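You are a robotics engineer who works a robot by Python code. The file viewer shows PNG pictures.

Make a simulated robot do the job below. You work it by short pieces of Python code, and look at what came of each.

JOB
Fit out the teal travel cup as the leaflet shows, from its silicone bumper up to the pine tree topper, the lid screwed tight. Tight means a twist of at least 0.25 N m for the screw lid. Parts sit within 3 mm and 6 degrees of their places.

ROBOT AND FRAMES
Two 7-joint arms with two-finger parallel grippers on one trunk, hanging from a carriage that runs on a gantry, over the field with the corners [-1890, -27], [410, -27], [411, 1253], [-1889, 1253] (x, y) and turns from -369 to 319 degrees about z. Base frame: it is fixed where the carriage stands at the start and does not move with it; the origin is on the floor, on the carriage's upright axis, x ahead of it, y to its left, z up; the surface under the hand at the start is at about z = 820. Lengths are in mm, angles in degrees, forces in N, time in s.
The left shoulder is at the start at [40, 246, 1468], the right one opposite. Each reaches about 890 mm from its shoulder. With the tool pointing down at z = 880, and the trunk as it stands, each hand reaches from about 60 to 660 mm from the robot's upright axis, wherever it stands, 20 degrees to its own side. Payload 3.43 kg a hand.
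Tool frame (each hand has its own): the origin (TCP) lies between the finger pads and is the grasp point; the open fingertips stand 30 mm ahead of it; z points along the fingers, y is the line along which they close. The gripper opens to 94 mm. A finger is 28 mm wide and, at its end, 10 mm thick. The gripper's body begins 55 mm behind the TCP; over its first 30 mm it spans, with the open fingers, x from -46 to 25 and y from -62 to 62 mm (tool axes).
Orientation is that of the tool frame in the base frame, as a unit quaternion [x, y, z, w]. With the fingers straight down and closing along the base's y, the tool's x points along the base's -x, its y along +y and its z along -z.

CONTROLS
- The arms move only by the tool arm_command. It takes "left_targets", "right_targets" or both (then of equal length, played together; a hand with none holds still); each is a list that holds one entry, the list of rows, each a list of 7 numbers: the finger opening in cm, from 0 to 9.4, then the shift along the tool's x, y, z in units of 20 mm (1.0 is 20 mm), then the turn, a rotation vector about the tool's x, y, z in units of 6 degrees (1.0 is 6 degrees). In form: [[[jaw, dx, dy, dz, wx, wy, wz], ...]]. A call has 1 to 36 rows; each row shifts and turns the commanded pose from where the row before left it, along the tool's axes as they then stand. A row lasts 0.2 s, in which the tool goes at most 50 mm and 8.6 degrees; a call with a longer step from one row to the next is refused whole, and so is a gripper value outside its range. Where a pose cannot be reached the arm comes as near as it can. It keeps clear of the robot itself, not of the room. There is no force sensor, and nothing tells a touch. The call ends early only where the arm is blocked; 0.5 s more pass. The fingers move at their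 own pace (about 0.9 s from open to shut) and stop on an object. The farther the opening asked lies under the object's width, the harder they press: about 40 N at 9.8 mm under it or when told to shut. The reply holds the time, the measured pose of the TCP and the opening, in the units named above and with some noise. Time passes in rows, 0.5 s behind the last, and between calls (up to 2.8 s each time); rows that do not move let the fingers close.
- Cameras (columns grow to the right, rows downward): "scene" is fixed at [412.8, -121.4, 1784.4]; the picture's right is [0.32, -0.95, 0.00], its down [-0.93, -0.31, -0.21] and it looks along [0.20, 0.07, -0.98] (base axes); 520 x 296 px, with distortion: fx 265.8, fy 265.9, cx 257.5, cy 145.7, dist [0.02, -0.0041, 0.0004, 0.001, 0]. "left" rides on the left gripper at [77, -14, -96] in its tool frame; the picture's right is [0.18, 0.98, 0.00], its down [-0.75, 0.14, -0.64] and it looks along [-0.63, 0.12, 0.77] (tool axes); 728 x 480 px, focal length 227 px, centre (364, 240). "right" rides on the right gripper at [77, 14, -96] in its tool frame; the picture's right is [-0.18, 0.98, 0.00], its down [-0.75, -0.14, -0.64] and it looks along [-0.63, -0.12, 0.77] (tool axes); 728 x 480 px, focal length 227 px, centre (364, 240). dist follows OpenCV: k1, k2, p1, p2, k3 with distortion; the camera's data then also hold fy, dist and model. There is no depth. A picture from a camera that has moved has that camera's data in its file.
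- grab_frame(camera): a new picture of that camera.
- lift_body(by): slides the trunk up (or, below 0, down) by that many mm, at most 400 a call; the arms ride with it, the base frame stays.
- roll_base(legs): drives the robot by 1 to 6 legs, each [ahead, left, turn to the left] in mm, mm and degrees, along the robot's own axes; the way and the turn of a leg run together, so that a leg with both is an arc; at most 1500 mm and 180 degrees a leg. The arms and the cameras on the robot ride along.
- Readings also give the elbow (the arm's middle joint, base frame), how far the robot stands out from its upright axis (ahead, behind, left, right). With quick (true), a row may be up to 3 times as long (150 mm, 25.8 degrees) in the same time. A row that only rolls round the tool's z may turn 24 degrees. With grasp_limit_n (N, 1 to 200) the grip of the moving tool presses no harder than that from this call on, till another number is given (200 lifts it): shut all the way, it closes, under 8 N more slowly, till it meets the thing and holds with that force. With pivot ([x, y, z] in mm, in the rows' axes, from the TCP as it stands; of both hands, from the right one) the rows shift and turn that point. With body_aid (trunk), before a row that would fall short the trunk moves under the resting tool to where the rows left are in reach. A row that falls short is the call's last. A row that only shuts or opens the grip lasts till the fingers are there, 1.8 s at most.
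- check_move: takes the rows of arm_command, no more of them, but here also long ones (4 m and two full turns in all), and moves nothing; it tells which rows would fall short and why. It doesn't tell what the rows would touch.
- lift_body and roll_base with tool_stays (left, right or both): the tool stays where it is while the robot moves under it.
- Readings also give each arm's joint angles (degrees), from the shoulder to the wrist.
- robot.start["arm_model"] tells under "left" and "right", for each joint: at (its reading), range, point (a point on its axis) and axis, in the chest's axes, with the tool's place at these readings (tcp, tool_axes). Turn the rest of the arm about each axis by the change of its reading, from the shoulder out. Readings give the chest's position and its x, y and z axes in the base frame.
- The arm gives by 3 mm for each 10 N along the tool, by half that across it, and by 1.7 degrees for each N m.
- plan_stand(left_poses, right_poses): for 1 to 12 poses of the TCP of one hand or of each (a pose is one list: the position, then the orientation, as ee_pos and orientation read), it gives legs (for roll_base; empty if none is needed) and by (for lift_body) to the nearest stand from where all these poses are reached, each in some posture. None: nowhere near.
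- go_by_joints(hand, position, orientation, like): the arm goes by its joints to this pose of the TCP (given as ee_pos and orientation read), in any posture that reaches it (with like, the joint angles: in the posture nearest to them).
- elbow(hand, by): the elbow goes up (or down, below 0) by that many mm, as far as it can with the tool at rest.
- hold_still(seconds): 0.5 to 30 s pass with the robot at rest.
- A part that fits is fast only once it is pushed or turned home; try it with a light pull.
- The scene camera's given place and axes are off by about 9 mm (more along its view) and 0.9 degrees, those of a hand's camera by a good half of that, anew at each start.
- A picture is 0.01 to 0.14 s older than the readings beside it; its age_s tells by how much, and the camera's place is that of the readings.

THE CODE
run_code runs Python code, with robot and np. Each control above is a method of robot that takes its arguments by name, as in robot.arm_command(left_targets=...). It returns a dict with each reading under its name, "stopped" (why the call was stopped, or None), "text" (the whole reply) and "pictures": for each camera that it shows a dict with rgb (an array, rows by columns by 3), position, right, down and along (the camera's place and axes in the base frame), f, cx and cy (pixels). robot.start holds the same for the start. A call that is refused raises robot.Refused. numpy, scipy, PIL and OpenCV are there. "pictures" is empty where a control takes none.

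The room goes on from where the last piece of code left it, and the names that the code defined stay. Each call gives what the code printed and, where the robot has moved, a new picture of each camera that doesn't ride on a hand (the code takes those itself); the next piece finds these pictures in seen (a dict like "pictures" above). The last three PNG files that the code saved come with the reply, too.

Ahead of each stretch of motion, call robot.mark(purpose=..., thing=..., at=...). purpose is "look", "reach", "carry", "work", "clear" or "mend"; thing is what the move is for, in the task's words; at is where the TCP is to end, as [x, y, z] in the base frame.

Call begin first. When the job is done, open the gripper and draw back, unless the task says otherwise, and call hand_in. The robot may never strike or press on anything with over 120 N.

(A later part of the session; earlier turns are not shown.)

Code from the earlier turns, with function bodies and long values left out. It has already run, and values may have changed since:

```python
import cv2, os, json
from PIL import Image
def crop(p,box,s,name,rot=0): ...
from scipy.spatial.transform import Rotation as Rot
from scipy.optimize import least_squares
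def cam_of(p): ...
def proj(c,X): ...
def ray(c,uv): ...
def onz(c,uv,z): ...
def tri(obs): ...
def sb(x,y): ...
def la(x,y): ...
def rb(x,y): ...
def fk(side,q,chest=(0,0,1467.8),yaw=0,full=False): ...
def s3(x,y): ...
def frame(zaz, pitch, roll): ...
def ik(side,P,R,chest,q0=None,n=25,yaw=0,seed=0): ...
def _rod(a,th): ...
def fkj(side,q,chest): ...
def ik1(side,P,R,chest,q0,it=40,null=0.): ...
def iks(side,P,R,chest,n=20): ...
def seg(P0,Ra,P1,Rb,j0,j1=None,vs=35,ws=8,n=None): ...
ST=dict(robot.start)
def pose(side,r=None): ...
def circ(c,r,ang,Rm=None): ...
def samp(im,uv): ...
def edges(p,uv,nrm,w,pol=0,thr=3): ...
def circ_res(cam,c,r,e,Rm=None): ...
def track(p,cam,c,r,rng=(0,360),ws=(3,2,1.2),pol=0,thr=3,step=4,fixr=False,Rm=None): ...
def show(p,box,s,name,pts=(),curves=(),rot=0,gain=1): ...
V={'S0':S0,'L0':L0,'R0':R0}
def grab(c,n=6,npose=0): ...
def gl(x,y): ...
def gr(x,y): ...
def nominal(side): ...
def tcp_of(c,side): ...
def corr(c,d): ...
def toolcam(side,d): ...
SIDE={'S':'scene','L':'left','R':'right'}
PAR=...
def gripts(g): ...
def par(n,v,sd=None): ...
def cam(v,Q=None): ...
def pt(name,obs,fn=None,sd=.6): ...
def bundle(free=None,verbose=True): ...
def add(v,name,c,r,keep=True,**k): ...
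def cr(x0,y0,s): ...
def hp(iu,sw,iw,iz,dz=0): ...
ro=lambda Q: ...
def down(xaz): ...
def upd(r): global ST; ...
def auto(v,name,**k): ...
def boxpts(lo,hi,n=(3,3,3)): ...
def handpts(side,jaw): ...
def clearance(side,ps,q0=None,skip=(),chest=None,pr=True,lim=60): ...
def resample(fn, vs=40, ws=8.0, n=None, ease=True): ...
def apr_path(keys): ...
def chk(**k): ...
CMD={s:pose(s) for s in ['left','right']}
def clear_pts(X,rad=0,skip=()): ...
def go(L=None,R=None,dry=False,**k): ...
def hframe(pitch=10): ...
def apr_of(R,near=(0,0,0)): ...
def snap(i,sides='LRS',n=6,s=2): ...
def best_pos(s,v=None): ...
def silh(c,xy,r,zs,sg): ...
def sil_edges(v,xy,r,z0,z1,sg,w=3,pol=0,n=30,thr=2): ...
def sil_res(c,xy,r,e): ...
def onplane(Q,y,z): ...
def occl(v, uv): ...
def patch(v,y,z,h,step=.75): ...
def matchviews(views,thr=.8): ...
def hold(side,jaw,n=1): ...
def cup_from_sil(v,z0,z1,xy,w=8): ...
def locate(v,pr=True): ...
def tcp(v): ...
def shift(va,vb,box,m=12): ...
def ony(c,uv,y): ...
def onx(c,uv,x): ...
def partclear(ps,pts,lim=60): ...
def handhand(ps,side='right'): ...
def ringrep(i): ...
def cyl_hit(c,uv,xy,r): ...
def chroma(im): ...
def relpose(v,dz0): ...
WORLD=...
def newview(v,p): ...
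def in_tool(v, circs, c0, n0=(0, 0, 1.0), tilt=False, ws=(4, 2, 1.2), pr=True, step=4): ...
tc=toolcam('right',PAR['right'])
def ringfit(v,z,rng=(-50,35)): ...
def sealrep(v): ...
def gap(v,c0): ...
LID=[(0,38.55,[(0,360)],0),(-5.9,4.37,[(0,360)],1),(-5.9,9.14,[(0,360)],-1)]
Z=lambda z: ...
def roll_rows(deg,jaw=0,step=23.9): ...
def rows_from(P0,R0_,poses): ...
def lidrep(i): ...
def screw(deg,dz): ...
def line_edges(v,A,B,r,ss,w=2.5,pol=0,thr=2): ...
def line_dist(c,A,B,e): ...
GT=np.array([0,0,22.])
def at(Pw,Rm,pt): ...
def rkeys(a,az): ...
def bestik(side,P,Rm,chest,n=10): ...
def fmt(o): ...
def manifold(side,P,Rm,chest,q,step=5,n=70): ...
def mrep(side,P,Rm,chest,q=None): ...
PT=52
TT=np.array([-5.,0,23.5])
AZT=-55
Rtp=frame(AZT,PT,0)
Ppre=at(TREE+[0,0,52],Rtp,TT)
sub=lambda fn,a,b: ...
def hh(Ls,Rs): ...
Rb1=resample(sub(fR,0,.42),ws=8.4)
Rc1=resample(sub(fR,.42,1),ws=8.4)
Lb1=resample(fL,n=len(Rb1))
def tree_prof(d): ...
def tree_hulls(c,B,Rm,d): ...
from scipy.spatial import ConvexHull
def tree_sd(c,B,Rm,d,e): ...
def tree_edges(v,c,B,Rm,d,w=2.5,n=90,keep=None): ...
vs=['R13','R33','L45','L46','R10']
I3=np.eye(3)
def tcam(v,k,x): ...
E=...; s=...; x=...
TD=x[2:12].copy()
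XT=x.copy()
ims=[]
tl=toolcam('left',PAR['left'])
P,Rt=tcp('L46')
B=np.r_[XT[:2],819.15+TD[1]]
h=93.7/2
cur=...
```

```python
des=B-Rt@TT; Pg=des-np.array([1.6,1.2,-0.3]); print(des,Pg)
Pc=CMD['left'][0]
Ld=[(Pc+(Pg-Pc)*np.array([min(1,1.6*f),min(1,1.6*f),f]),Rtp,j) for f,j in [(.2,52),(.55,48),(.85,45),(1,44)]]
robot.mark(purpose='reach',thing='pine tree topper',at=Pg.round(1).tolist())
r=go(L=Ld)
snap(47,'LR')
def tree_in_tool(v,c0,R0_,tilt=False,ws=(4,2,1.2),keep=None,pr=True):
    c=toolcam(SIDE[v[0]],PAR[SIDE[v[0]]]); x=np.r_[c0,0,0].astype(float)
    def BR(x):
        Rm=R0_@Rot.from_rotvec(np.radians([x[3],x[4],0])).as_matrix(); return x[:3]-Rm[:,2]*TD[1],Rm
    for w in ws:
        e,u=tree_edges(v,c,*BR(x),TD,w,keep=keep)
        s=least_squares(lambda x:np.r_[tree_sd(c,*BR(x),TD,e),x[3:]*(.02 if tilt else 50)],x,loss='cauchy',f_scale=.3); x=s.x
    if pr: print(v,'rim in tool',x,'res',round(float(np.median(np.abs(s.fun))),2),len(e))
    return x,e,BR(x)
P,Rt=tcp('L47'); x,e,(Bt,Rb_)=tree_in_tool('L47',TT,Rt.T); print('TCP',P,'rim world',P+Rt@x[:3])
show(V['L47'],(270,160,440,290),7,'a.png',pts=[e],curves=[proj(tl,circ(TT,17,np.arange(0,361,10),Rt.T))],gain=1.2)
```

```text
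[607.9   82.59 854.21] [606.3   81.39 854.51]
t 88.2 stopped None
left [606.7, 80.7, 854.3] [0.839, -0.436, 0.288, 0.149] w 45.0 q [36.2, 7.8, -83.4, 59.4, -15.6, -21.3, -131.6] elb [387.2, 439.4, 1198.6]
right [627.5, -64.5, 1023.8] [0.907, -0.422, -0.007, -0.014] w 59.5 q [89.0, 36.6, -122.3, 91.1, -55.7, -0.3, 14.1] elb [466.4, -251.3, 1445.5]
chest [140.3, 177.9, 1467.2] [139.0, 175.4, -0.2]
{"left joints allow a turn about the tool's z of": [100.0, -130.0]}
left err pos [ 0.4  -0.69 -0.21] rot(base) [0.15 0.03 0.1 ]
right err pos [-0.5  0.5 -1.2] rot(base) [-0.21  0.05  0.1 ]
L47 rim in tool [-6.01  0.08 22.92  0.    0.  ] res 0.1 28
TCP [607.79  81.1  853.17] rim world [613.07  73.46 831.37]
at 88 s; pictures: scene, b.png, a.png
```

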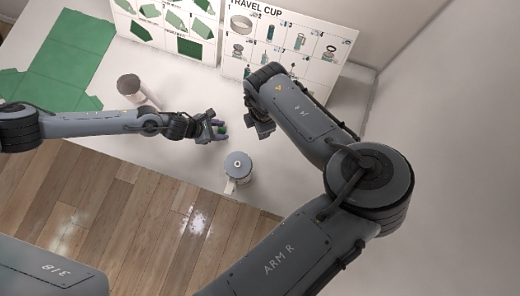

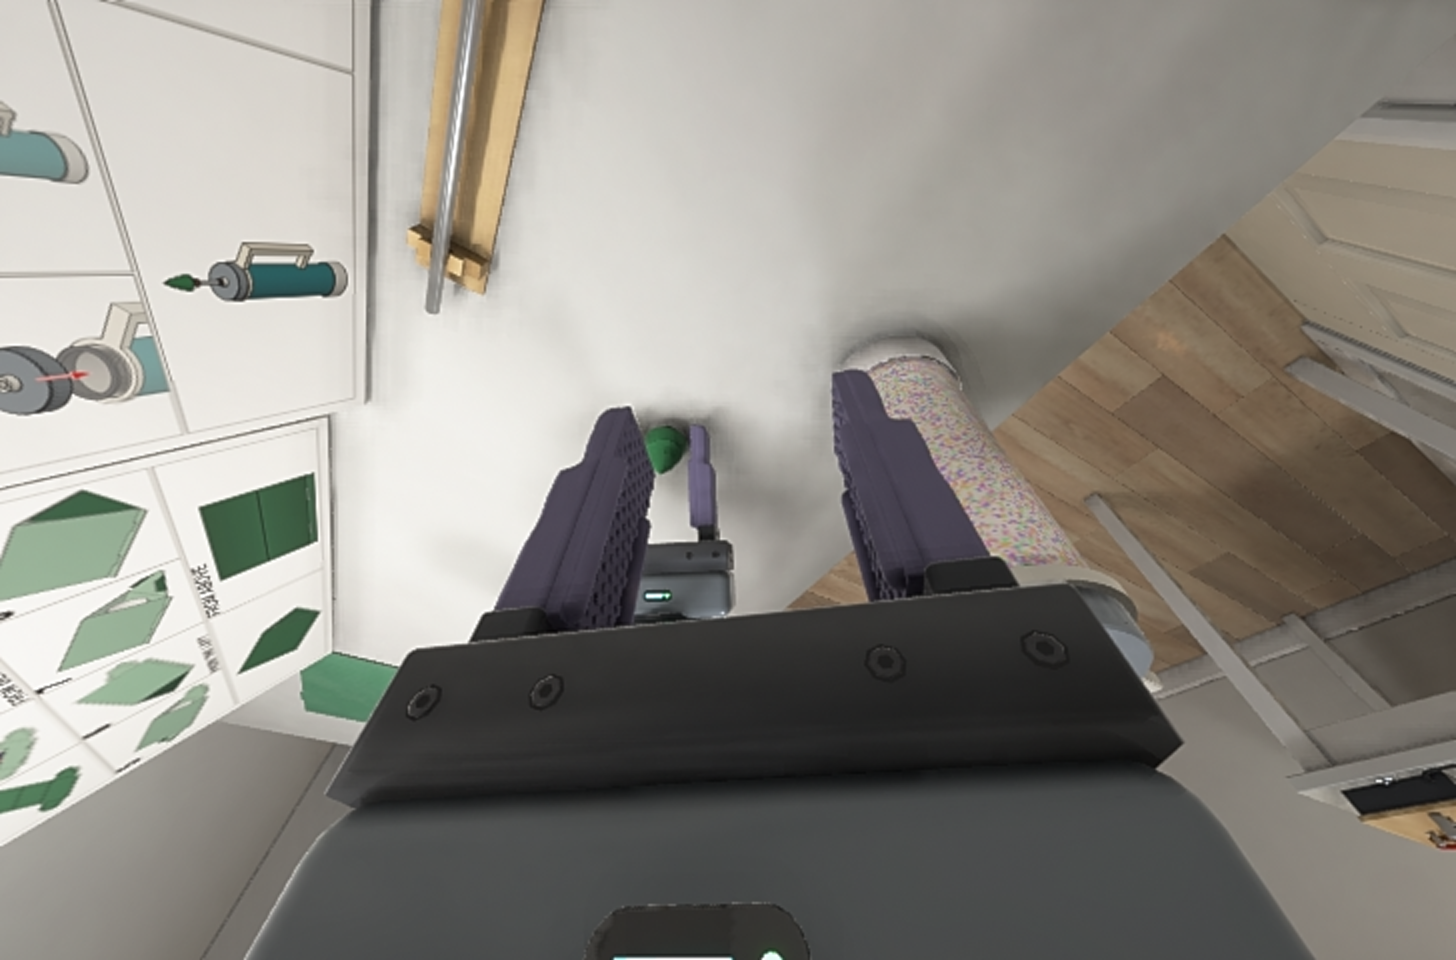

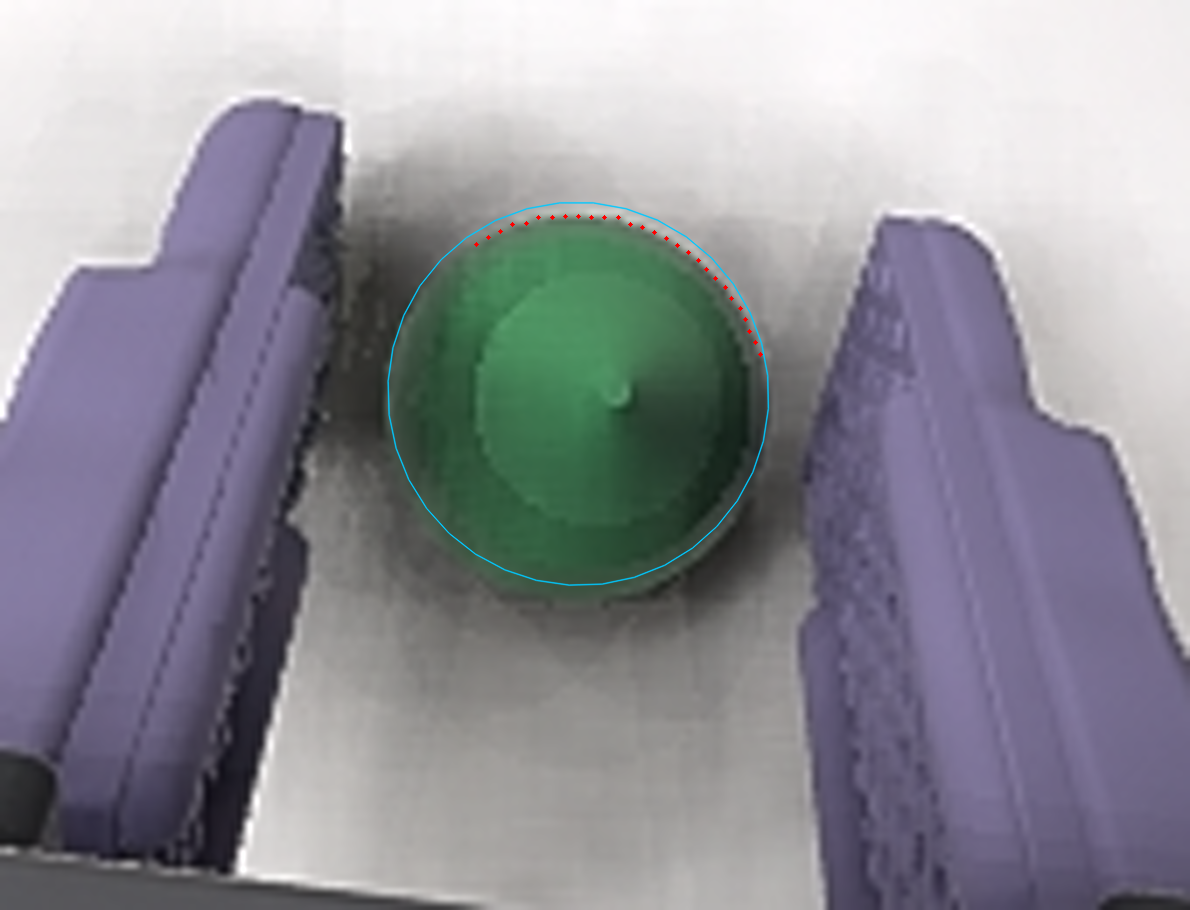

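```python
robot.mark(purpose='reach',thing='pine tree topper',at=CMD['left'][0].round(1).tolist())
r=go(L=hold('left',0),grasp_limit_n=25)
snap(48,'L')
show(V['L48'],(270,160,440,290),7,'a.png',curves=[proj(tl,circ(x[:3],17,np.arange(0,361,10),Rt.T))],gain=1.2)
print(shift('L47','L48',(350,208,368,226)))
```

```text
t 89.4 stopped None
left [606.9, 80.7, 854.3] [0.839, -0.436, 0.288, 0.149] w 32.1 q [36.3, 7.8, -83.4, 59.3, -15.6, -21.3, -131.6] elb [387.2, 439.4, 1198.6]
right [627.4, -64.6, 1023.7] [0.907, -0.422, -0.007, -0.014] w 59.5 q [89.0, 36.7, -122.3, 91.1, -55.6, -0.3, 14.1] elb [466.4, -251.3, 1445.5]
chest [140.3, 177.9, 1467.2] [139.0, 175.4, -0.2]
{"left joints allow a turn about the tool's z of": [100.0, -130.0]}
left err pos [ 0.6  -0.69 -0.21] rot(base) [0.15 0.03 0.1 ]
right err pos [-0.6  0.4 -1.3] rot(base) [-0.21  0.05  0.1 ]
[ 0.08 -0.14  0.99]
at 89 s; pictures: scene, a.png
```

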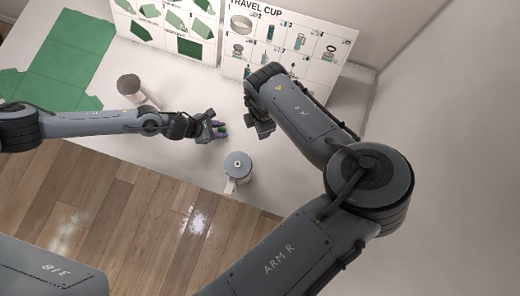

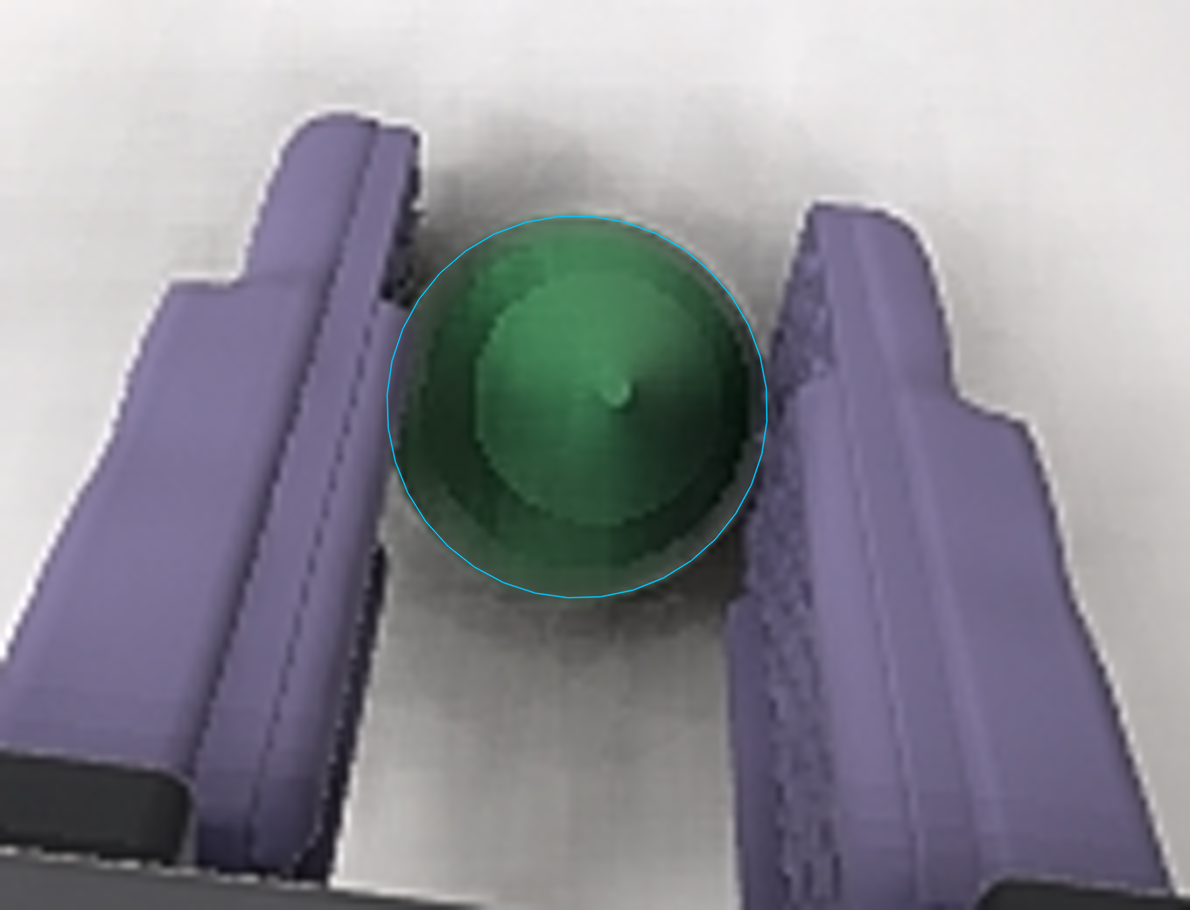

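```python
TTm=x[:3].copy(); RTREE=Rt.T.copy(); WORLD.pop('tree',None)
TREEPTS=np.vstack([circ(TTm+RTREE[:,2]*(h-TD[1]),r,np.arange(0,360,30),RTREE) for h,r,_,_ in tree_prof(TD)])
Pc=CMD['left'][0]
fL=apr_path([(0,*Pc,AZT,PT,0,0),(.2,*(Pc+[-2,4,45]),AZT,PT,0,0),(.6,560,120,1010,-52,46,0,0),(1,490,125,1095,-48,40,0,0)])
Lc1=resample(fL,n=len(Rc1))
qs=clearance('left',Lc1,lim=90); print(qs[-1]); partclear(Lc1,TREEPTS); m=hh(Lc1,Rc1)
qr=clearance('right',Rc1,lim=70)
if m>25:
    robot.mark(purpose='carry',thing='pine tree topper',at=Lc1[-1][0].round(1).tolist())
    r=go(L=Lc1,R=Rc1); print(ST['stands out'])
    snap(49,'LR')
```

```text
left hand-table 11@0; arm-tumbler 74@0; hand-cup 74@0; hand-neck 77@0
(array([  44.37,   35.14,  -93.11,  124.93,   -3.23,  -54.85, -118.52]), np.float64(0.005077270362534308), array([ 385.42,  593.53, 1255.16]))
part table 8.1@0
hand-hand 75.1 @ 2
right arm-wall 49@18; hand-neck 51@0; wrist-wall 52@18; hand-cup 53@7; hand-table 58@16; hand-grom 70@0
t 93.9 stopped None
left [491.4, 125.7, 1095.7] [0.828, -0.369, 0.384, 0.174] w 32.1 q [31.6, 34.9, -80.1, 124.9, -6.3, -54.9, -127.5] elb [341.3, 589.8, 1220.1]
right [606.4, -189.2, 909.0] [0.657, 0.658, 0.26, -0.258] w 35.6 q [65.5, 46.5, -129.3, 56.0, -7.1, 50.5, -143.6] elb [403.1, -296.9, 1343.9]
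chest [140.8, 176.6, 1468.6] [139.0, 175.4, -0.2]
{"left joints allow a turn about the tool's z of": [110.0, -200.0], "right joints allow a turn about the tool's z of": [360.0, -40.0]}
left err pos [1.4 0.7 0.7] rot(base) [-0.09  0.28 -0.17]
right err pos [ 1.8  -0.2  -0.89] rot(base) [ 0.   -0.18  0.02]
[519.0, 94.0, 484.0, 561.0]
at 94 s; pictures: scene, a.png, b.png
```

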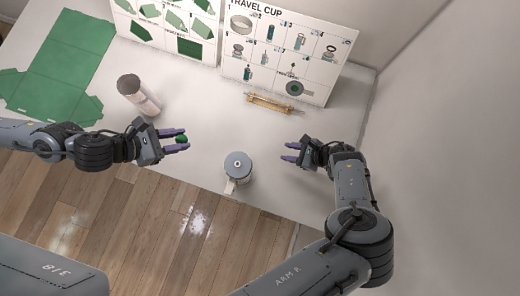

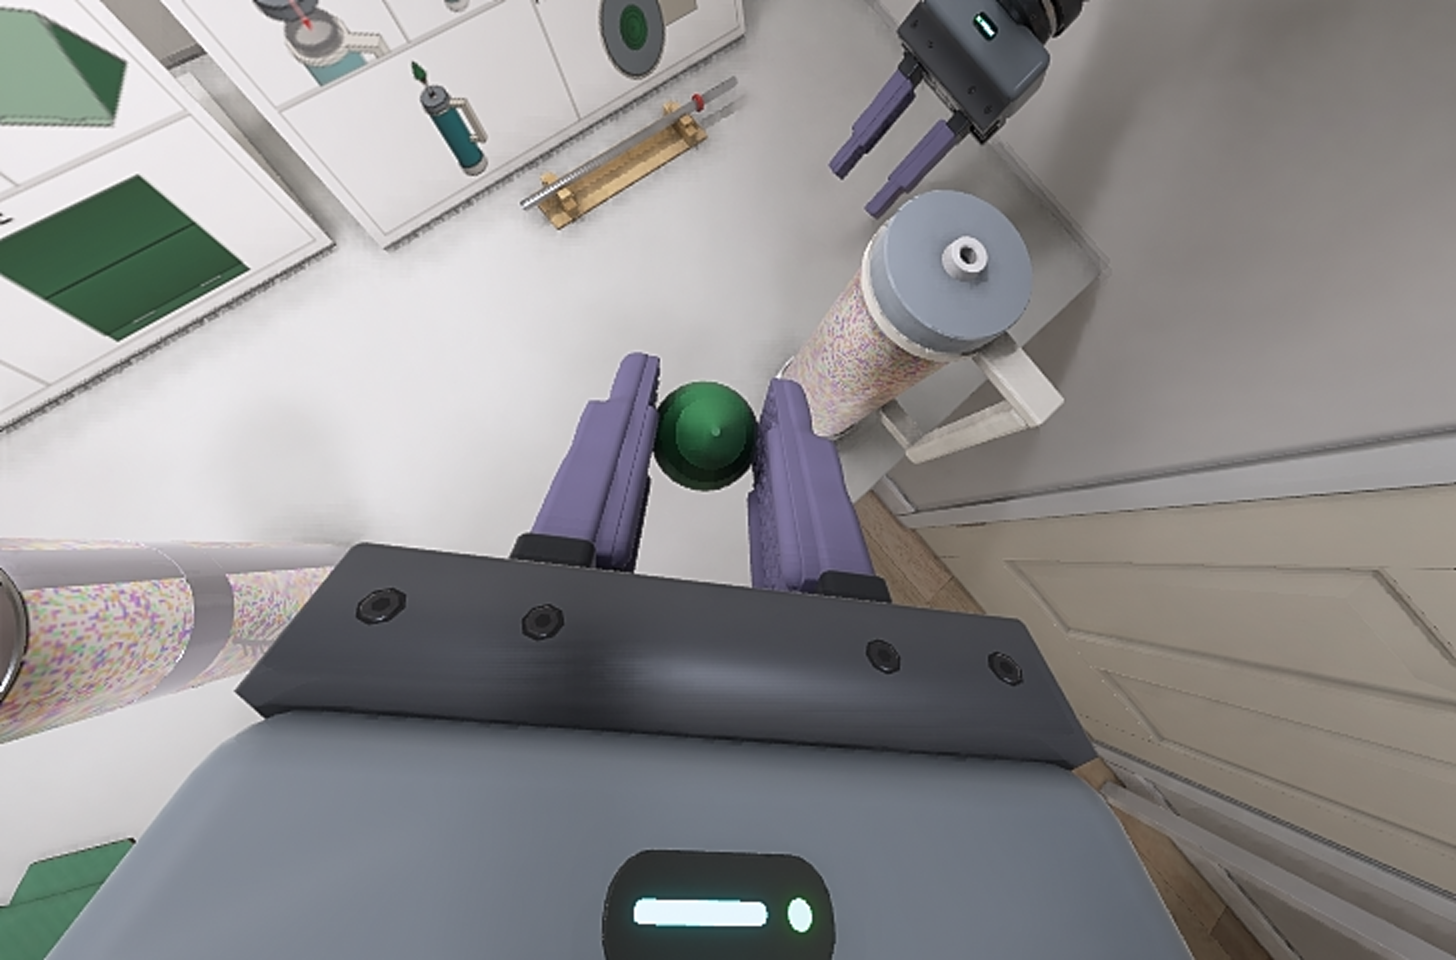

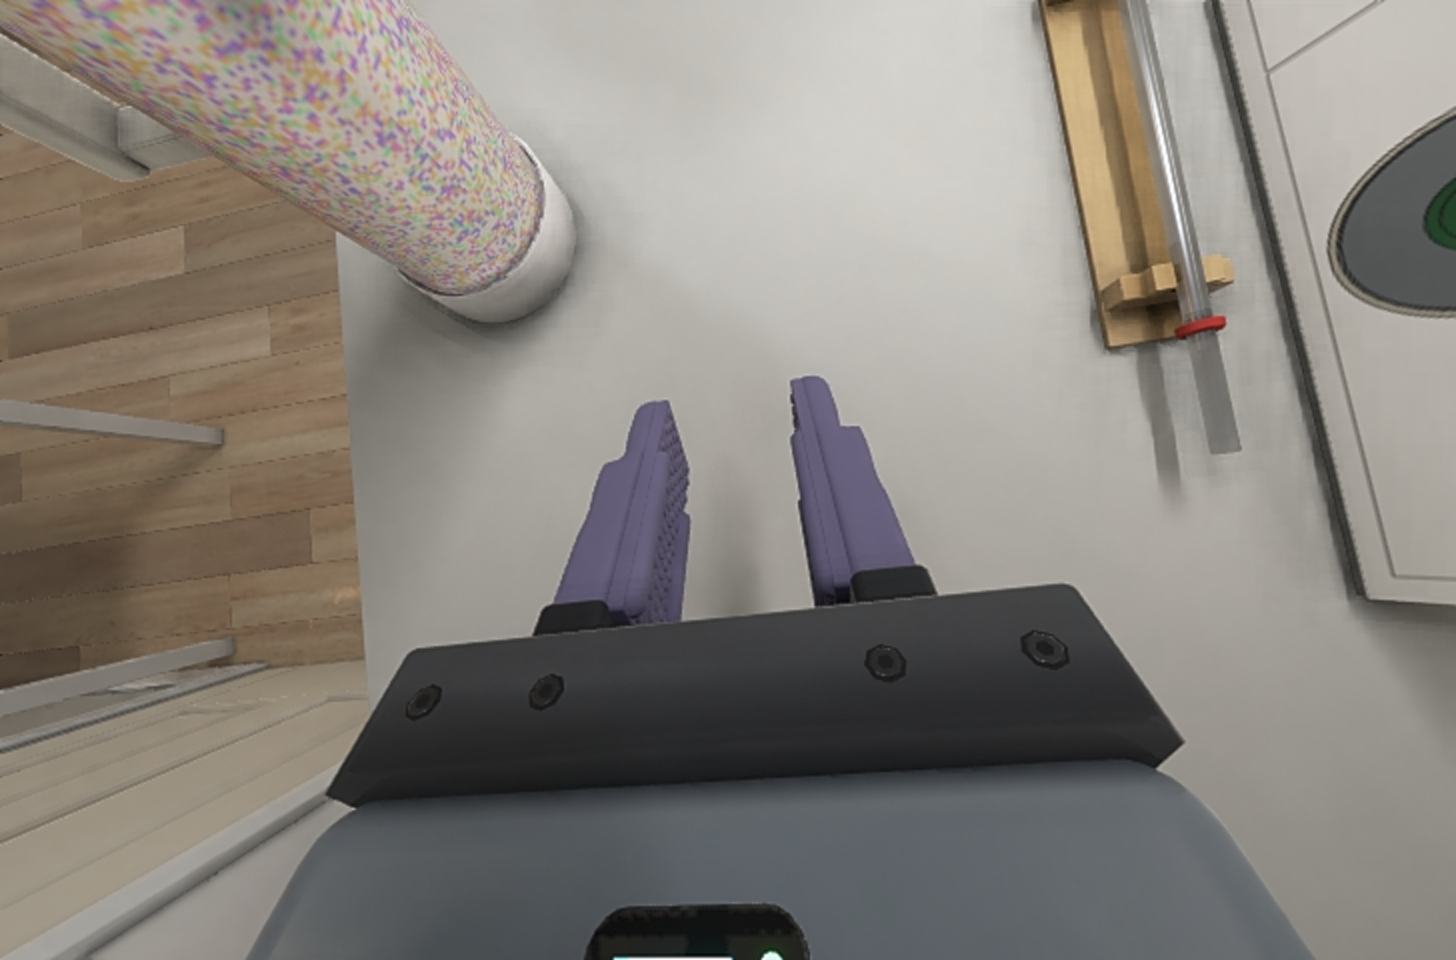

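```python
def roll(leg):
    b0=np.array(ST['robot x, y, heading'],float); e0={s:pose(s)[0]-CMD[s][0] for s in CMD}
    r=upd(robot.roll_base(legs=[leg])); b1=np.array(ST['robot x, y, heading'],float)
    Rz=Rot.from_euler('z',b1[2]-b0[2],degrees=True).as_matrix()
    for s in ['left','right']:
        P,Rm=CMD[s]; CMD[s]=(Rz@(P-[b0[0],b0[1],0])+[b1[0],b1[1],0],Rz@Rm)
        P,Rm=pose(s); print(s,'cmd',CMD[s][0],'err',P-CMD[s][0],'was',e0[s],'rot',np.degrees(Rot.from_matrix(Rm@CMD[s][1].T).as_rotvec()))
    print(r['text'][:300]); return r
robot.mark(purpose='reach',thing='straw',at=(CMD['right'][0]+[175,0,0]).round(1).tolist())
r=roll([175,0,0])
snap(50,'RL')
```

```text
t 95.7 stopped None
left [666.4, 124.8, 1095.0] [0.828, -0.369, 0.384, 0.174] w 32.1 q [31.6, 34.9, -80.1, 124.9, -6.4, -54.9, -127.5] elb [514.5, 589.7, 1219.1]
right [780.8, -189.9, 910.6] [0.658, 0.659, 0.258, -0.259] w 35.6 q [65.6, 46.6, -129.4, 56.1, -7.2, 50.5, -143.5] elb [573.6, -298.0, 1347.4]
chest [317.3, 176.3, 1468.5] [317.9, 173.8, -0.1]
left cmd [ 668.99  124.01 1095.  ] err [-2.59  0.79 -0.  ] was [1.4 0.7 0.7] rot [-0.09  0.28 -0.27]
right cmd [ 784.14 -189.79  909.89] err [-3.34 -0.11  0.71] was [ 1.8  -0.2  -0.89] rot [-0.13  0.05  0.01]
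time_s: 95.7
left_ee_pos: [666.4, 124.8, 1095.0]
left_orientation: [0.828, -0.369, 0.384, 0.174]
left_gripper_width: 32.1
left_joint angles: [31.6, 34.9, -80.1, 124.9, -6.4, -54.9, -127.5]
left_elbow: [514.5, 589.7, 1219.1]
right_ee_pos: [780.8, -189.9, 910.6]
right_orientation: [0.658, 0.659, 0.258
at 96 s; pictures: scene, a.png, b.png
```

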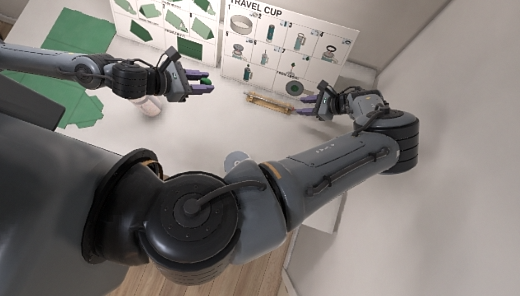

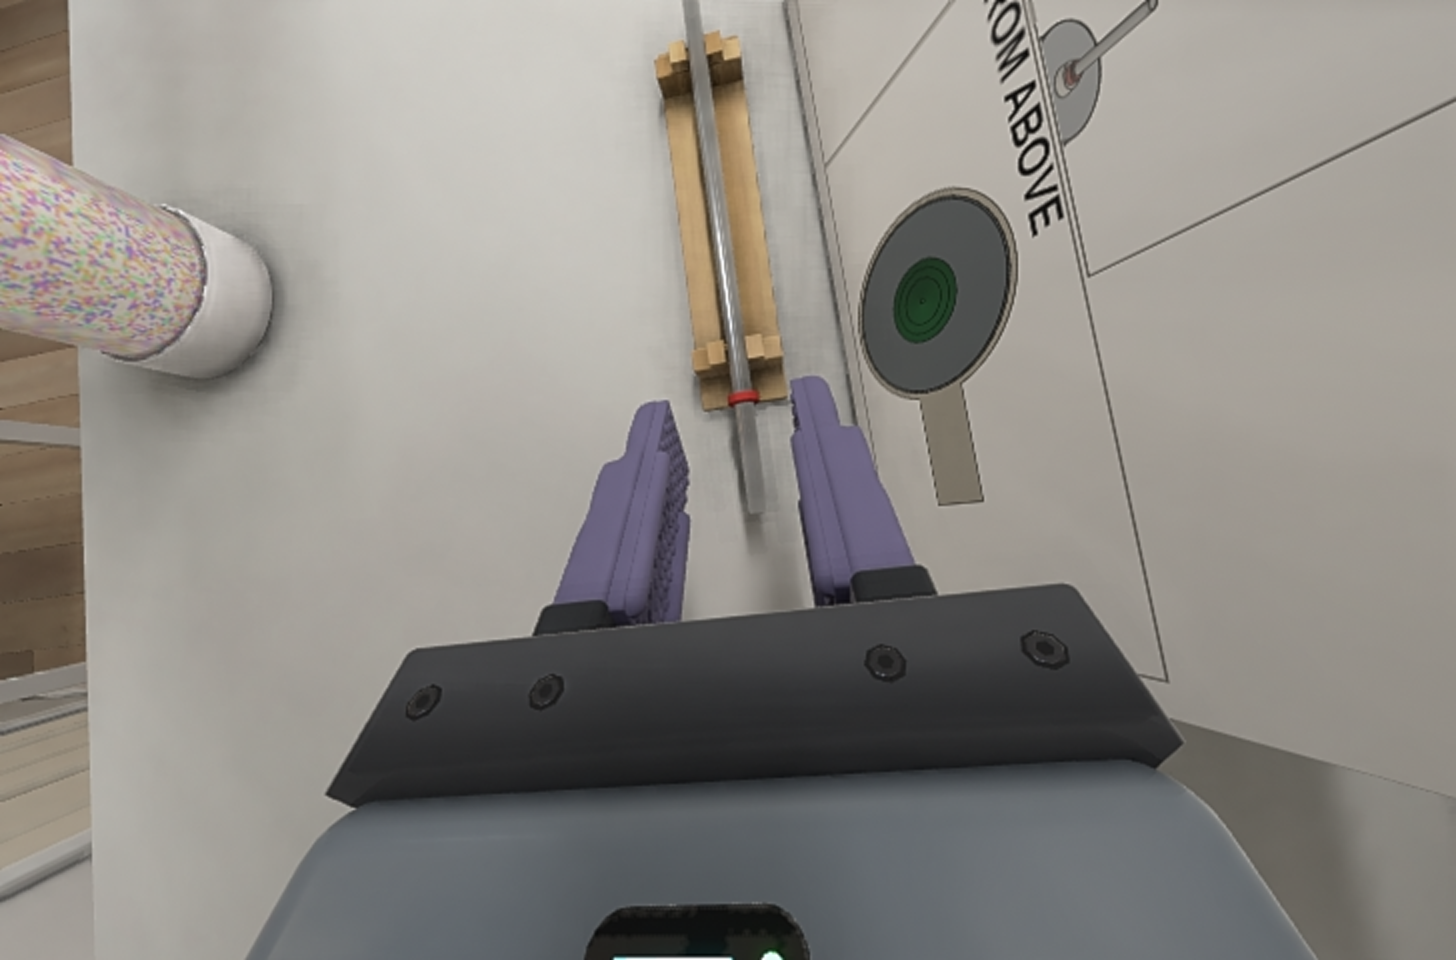

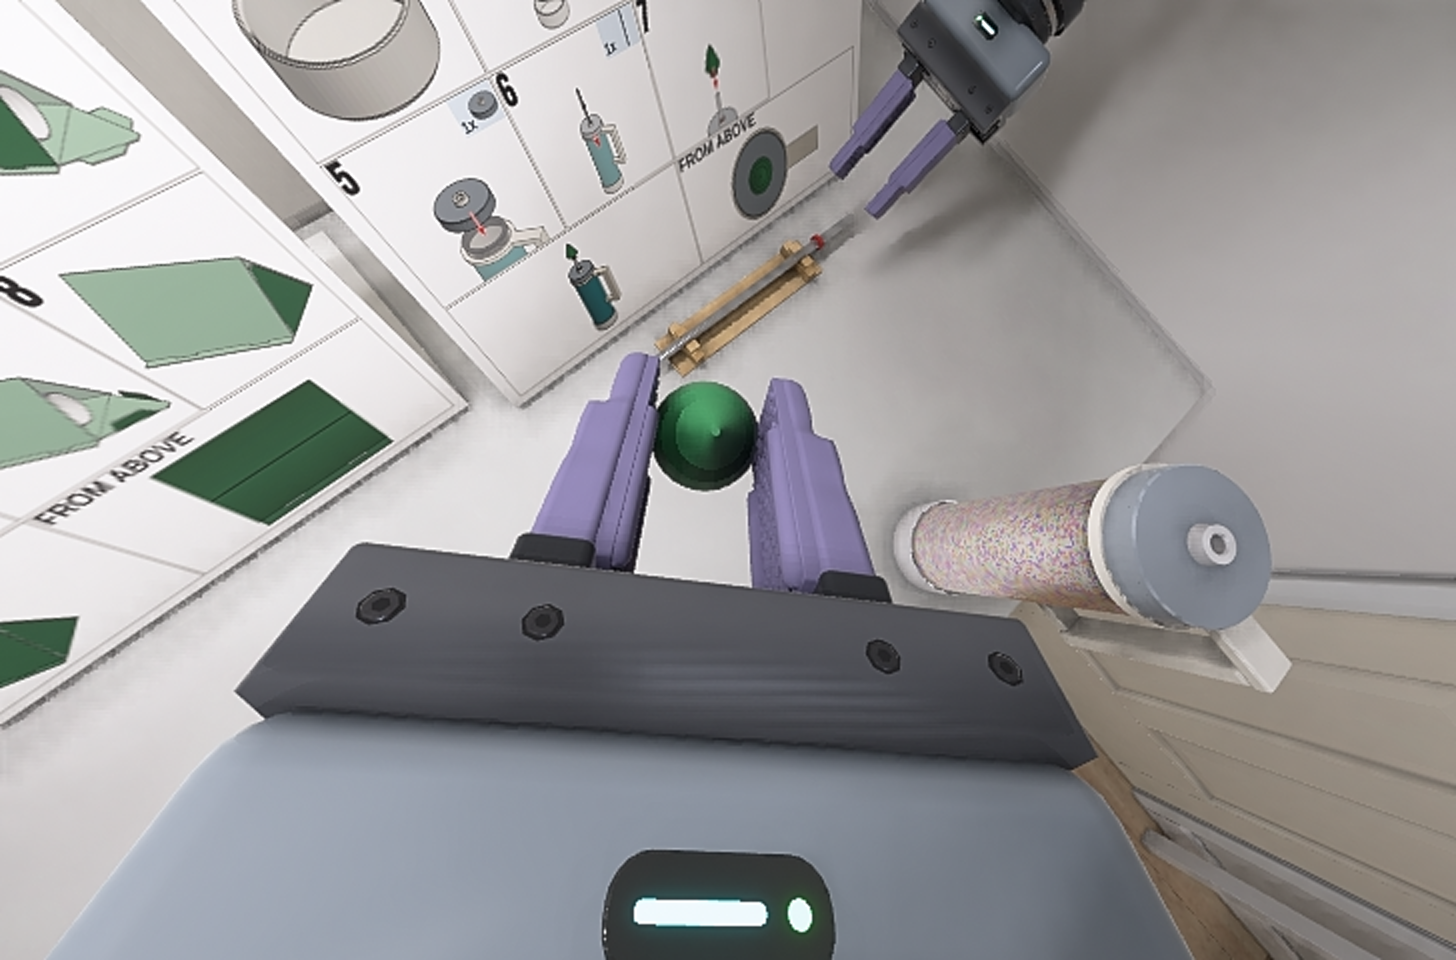

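```python
for s,l in [('left',Lc1),('right',Rc1)]: CMD[s]=(l[-1][0]+[174.8,-0.8,0],l[-1][1])
def straw_edges(v,c,A,B,ss,w,r=3.95): return line_edges((v,c),A,B,r,ss,w=w,pol=0,thr=2)
def fit_line(obs,A,B,ws=(3,1.5,1.2),prior=(.02,.02,.02,.02),r=3.95):
    # obs: (view, camera, s values); the two ends move across the line only
    A=np.array(A,float);B=np.array(B,float); d=(B-A)/np.linalg.norm(B-A); e1=np.cross(d,[0,0,1.] if abs(d[2])<.95 else [0,1.,0]); e1/=np.linalg.norm(e1); e2=np.cross(e1,d)
    AB=lambda x:(A+x[0]*e1+x[1]*e2,B+x[2]*e1+x[3]*e2); x=np.zeros(4)
    for w in ws:
        Es=[straw_edges(v,c,*AB(x),ss,w,r) for v,c,ss in obs]
        def f(x):
            a,b=AB(x); out=[]
            for (v,c,ss),E in zip(obs,Es):
                for e in E:
                    if len(e): dd=line_dist(c,a,b,e); out.append(np.abs(dd)-r)
            return np.r_[np.concatenate(out),x*np.array(prior)]
        s=least_squares(f,x,loss='cauchy',f_scale=.2); x=s.x
    return (*AB(x),Es,np.median(np.abs(s.fun)))
ss=np.r_[np.arange(4,42,2),np.arange(90,205,3)]
a,b,Es,res=fit_line([(v,cam(v),ss) for v in ['R49','R50']]+[(v,cam(v),np.arange(6,42,2)) for v in ['R23','R26']],A:=PAR['p_strawR'],B:=PAR['p_strawL']); print('all',a,b,res)
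a5,b5,E5,res=fit_line([('R50',cam('R50'),ss)],a,b,prior=(.01,5,.01,5)); print('R50',a5,b5,res)
P,Rt=tcp('R50'); print('TCP',P,'cmd',CMD['right'][0],'GT at',P+Rt@GT,'rot err',np.degrees(Rot.from_matrix(Rt@CMD['right'][1].T).as_rotvec()))
Rx=Rot.from_euler('x',90,degrees=True).as_matrix(); d=(b5-a5)/np.linalg.norm(b5-a5)
show(V['R50'],(330,150,420,270),10,'a.png',pts=E5[0],curves=[proj(cam('R50'),circ(a5+d*s_,r_,np.arange(0,361,10),Rx)) for s_,r_ in [(0,3.95),(46,6.3),(49.5,6.3)]]+[proj(tc,np.array([[14,s*17.8,-20],[14,s*17.8,31],[-14,s*17.8,31],[-14,s*17.8,-20]])) for s in (1,-1)])
show(V['R50'],(310,0,420,200),6,'b.png',pts=E5[0])
show(V['R50'],(480,0,620,100),7,'c.png')
```

```text
all [ 781.27 -196.25  839.31] [781.52  49.52 839.2 ] 0.10336803565627228
R50 [ 781.28 -196.25  839.31] [781.52  49.52 839.2 ] 0.1307319892408194
TCP [ 781.25 -190.47  909.66] cmd [ 779.4  -189.8   909.89] GT at [ 781.27 -175.46  893.58] rot err [ 0.01 -0.09  0.03]
at 96 s; pictures: a.png, b.png, c.png
```

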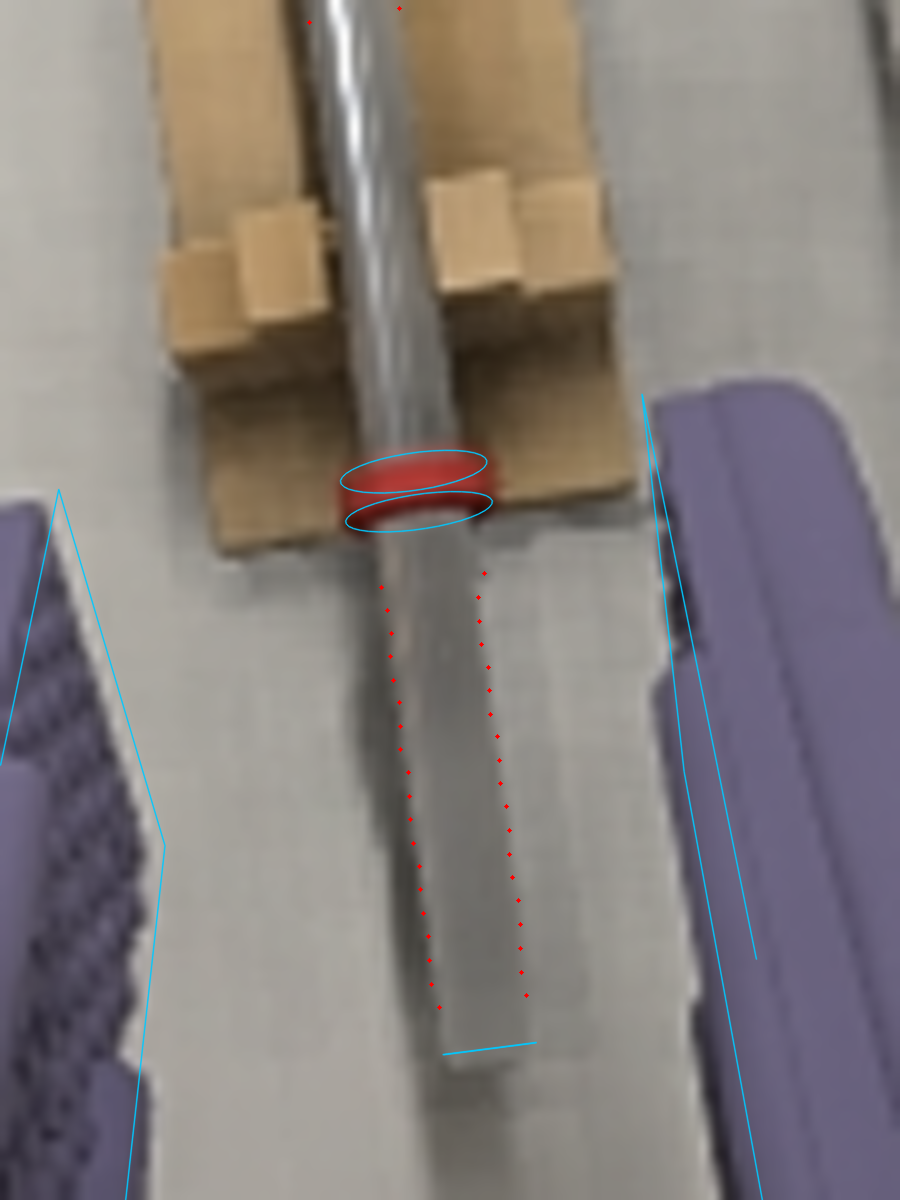

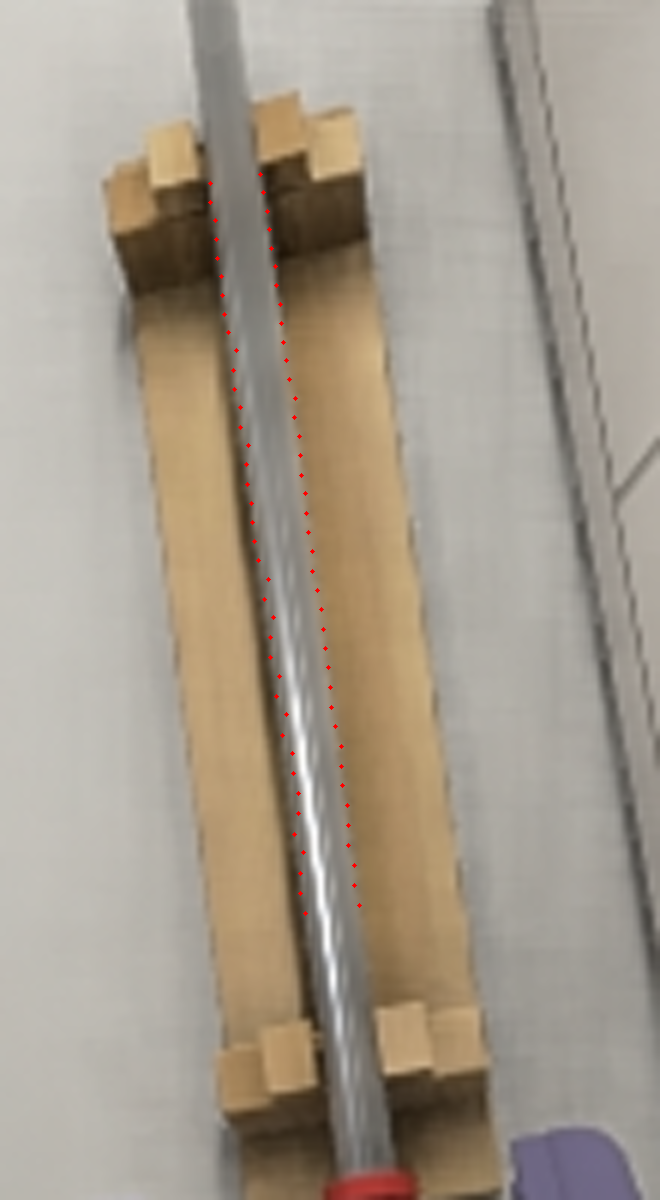

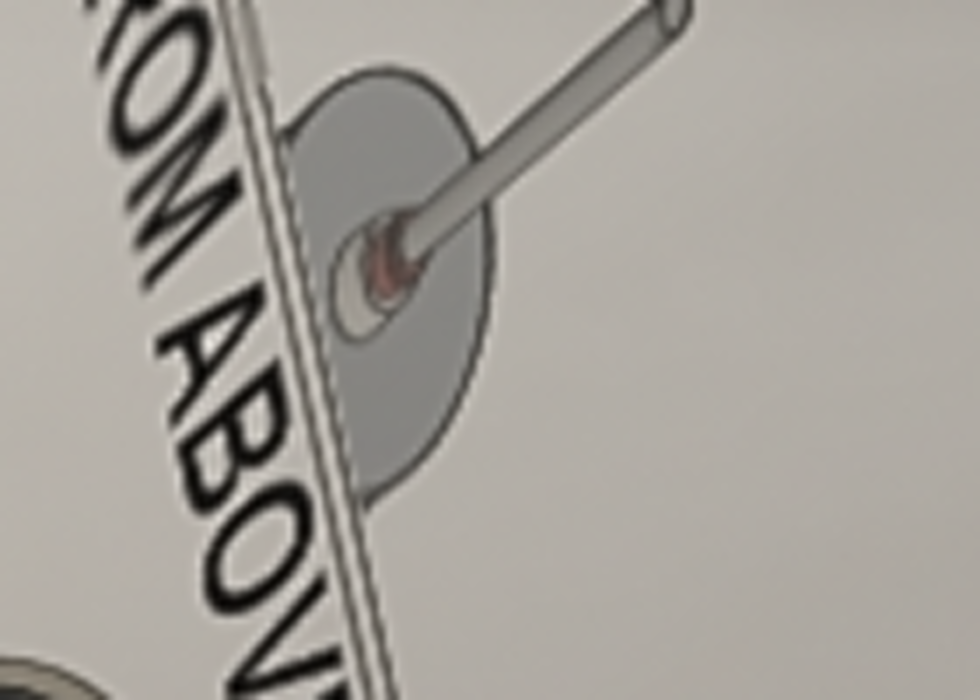

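```python
SA,SB=a5.copy(),b5.copy()
Pc,Rc=CMD['right']; Pg=Pc+[0.3,1.5,-53.8]
Rd=[(Pc+(Pg-Pc)*f,Rc,j) for f,j in [(.2,30),(.55,26),(.85,23),(1,22)]]
robot.mark(purpose='reach',thing='straw',at=Pg.round(1).tolist())
r=go(R=Rd); print(ST['stands out'])
snap(51,'RL')
P,Rt=tcp('R51'); a5,b5,E5,res=fit_line([('R51',cam('R51'),np.r_[np.arange(4,42,2),np.arange(90,170,3)])],SA,SB,prior=(.01,5,.01,5)); print('R51',a5,b5,res)
print('GT at',P+Rt@GT,'rot err',np.degrees(Rot.from_matrix(Rt@CMD['right'][1].T).as_rotvec()),'ends in tool',Rt.T@(a5-P),Rt.T@(b5-P))
d=(b5-a5)/np.linalg.norm(b5-a5); h=ST['right_gripper_width']/2
show(V['R51'],(310,130,440,280),8,'a.png',pts=E5[0],curves=[proj(cam('R51'),circ(a5+d*s_,r_,np.arange(0,361,10),Rx)) for s_,r_ in [(-1,3.95),(46,6.3),(49.7,6.3)]]+[proj(tc,np.array([[14,s*h,-20],[14,s*h,31],[-14,s*h,31],[-14,s*h,-20]])) for s in (1,-1)])
```

```text
t 96.9 stopped None
left [668.6, 124.9, 1095.7] [0.828, -0.369, 0.384, 0.174] w 32.1 q [31.6, 34.9, -80.1, 124.9, -6.4, -54.9, -127.5] elb [514.5, 589.7, 1219.1]
right [781.0, -187.3, 855.4] [0.657, 0.659, 0.258, -0.26] w 24.4 q [54.0, 37.6, -125.1, 37.6, -2.6, 56.9, -142.2] elb [575.2, -253.5, 1287.1]
chest [317.1, 177.4, 1466.3] [319.4, 178.6, -0.1]
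{"right joints allow a turn about the tool's z of": [350.0, -70.0]}
left err pos [3.8 0.7 0.7] rot(base) [-0.09  0.28 -0.17]
right err pos [ 1.3   1.   -0.69] rot(base) [-0.03  0.09  0.21]
[520.0, 94.0, 484.0, 559.0]
R51 [ 780.91 -196.25  839.31] [780.75  49.52 839.2 ] 0.10375877679971168
GT at [ 780.75 -172.58  838.47] rot err [0.14 0.09 0.26] ends in tool [-16.7    0.04   5.2 ] [162.55   1.03 173.34]
at 97 s; pictures: scene, b.png, a.png
```

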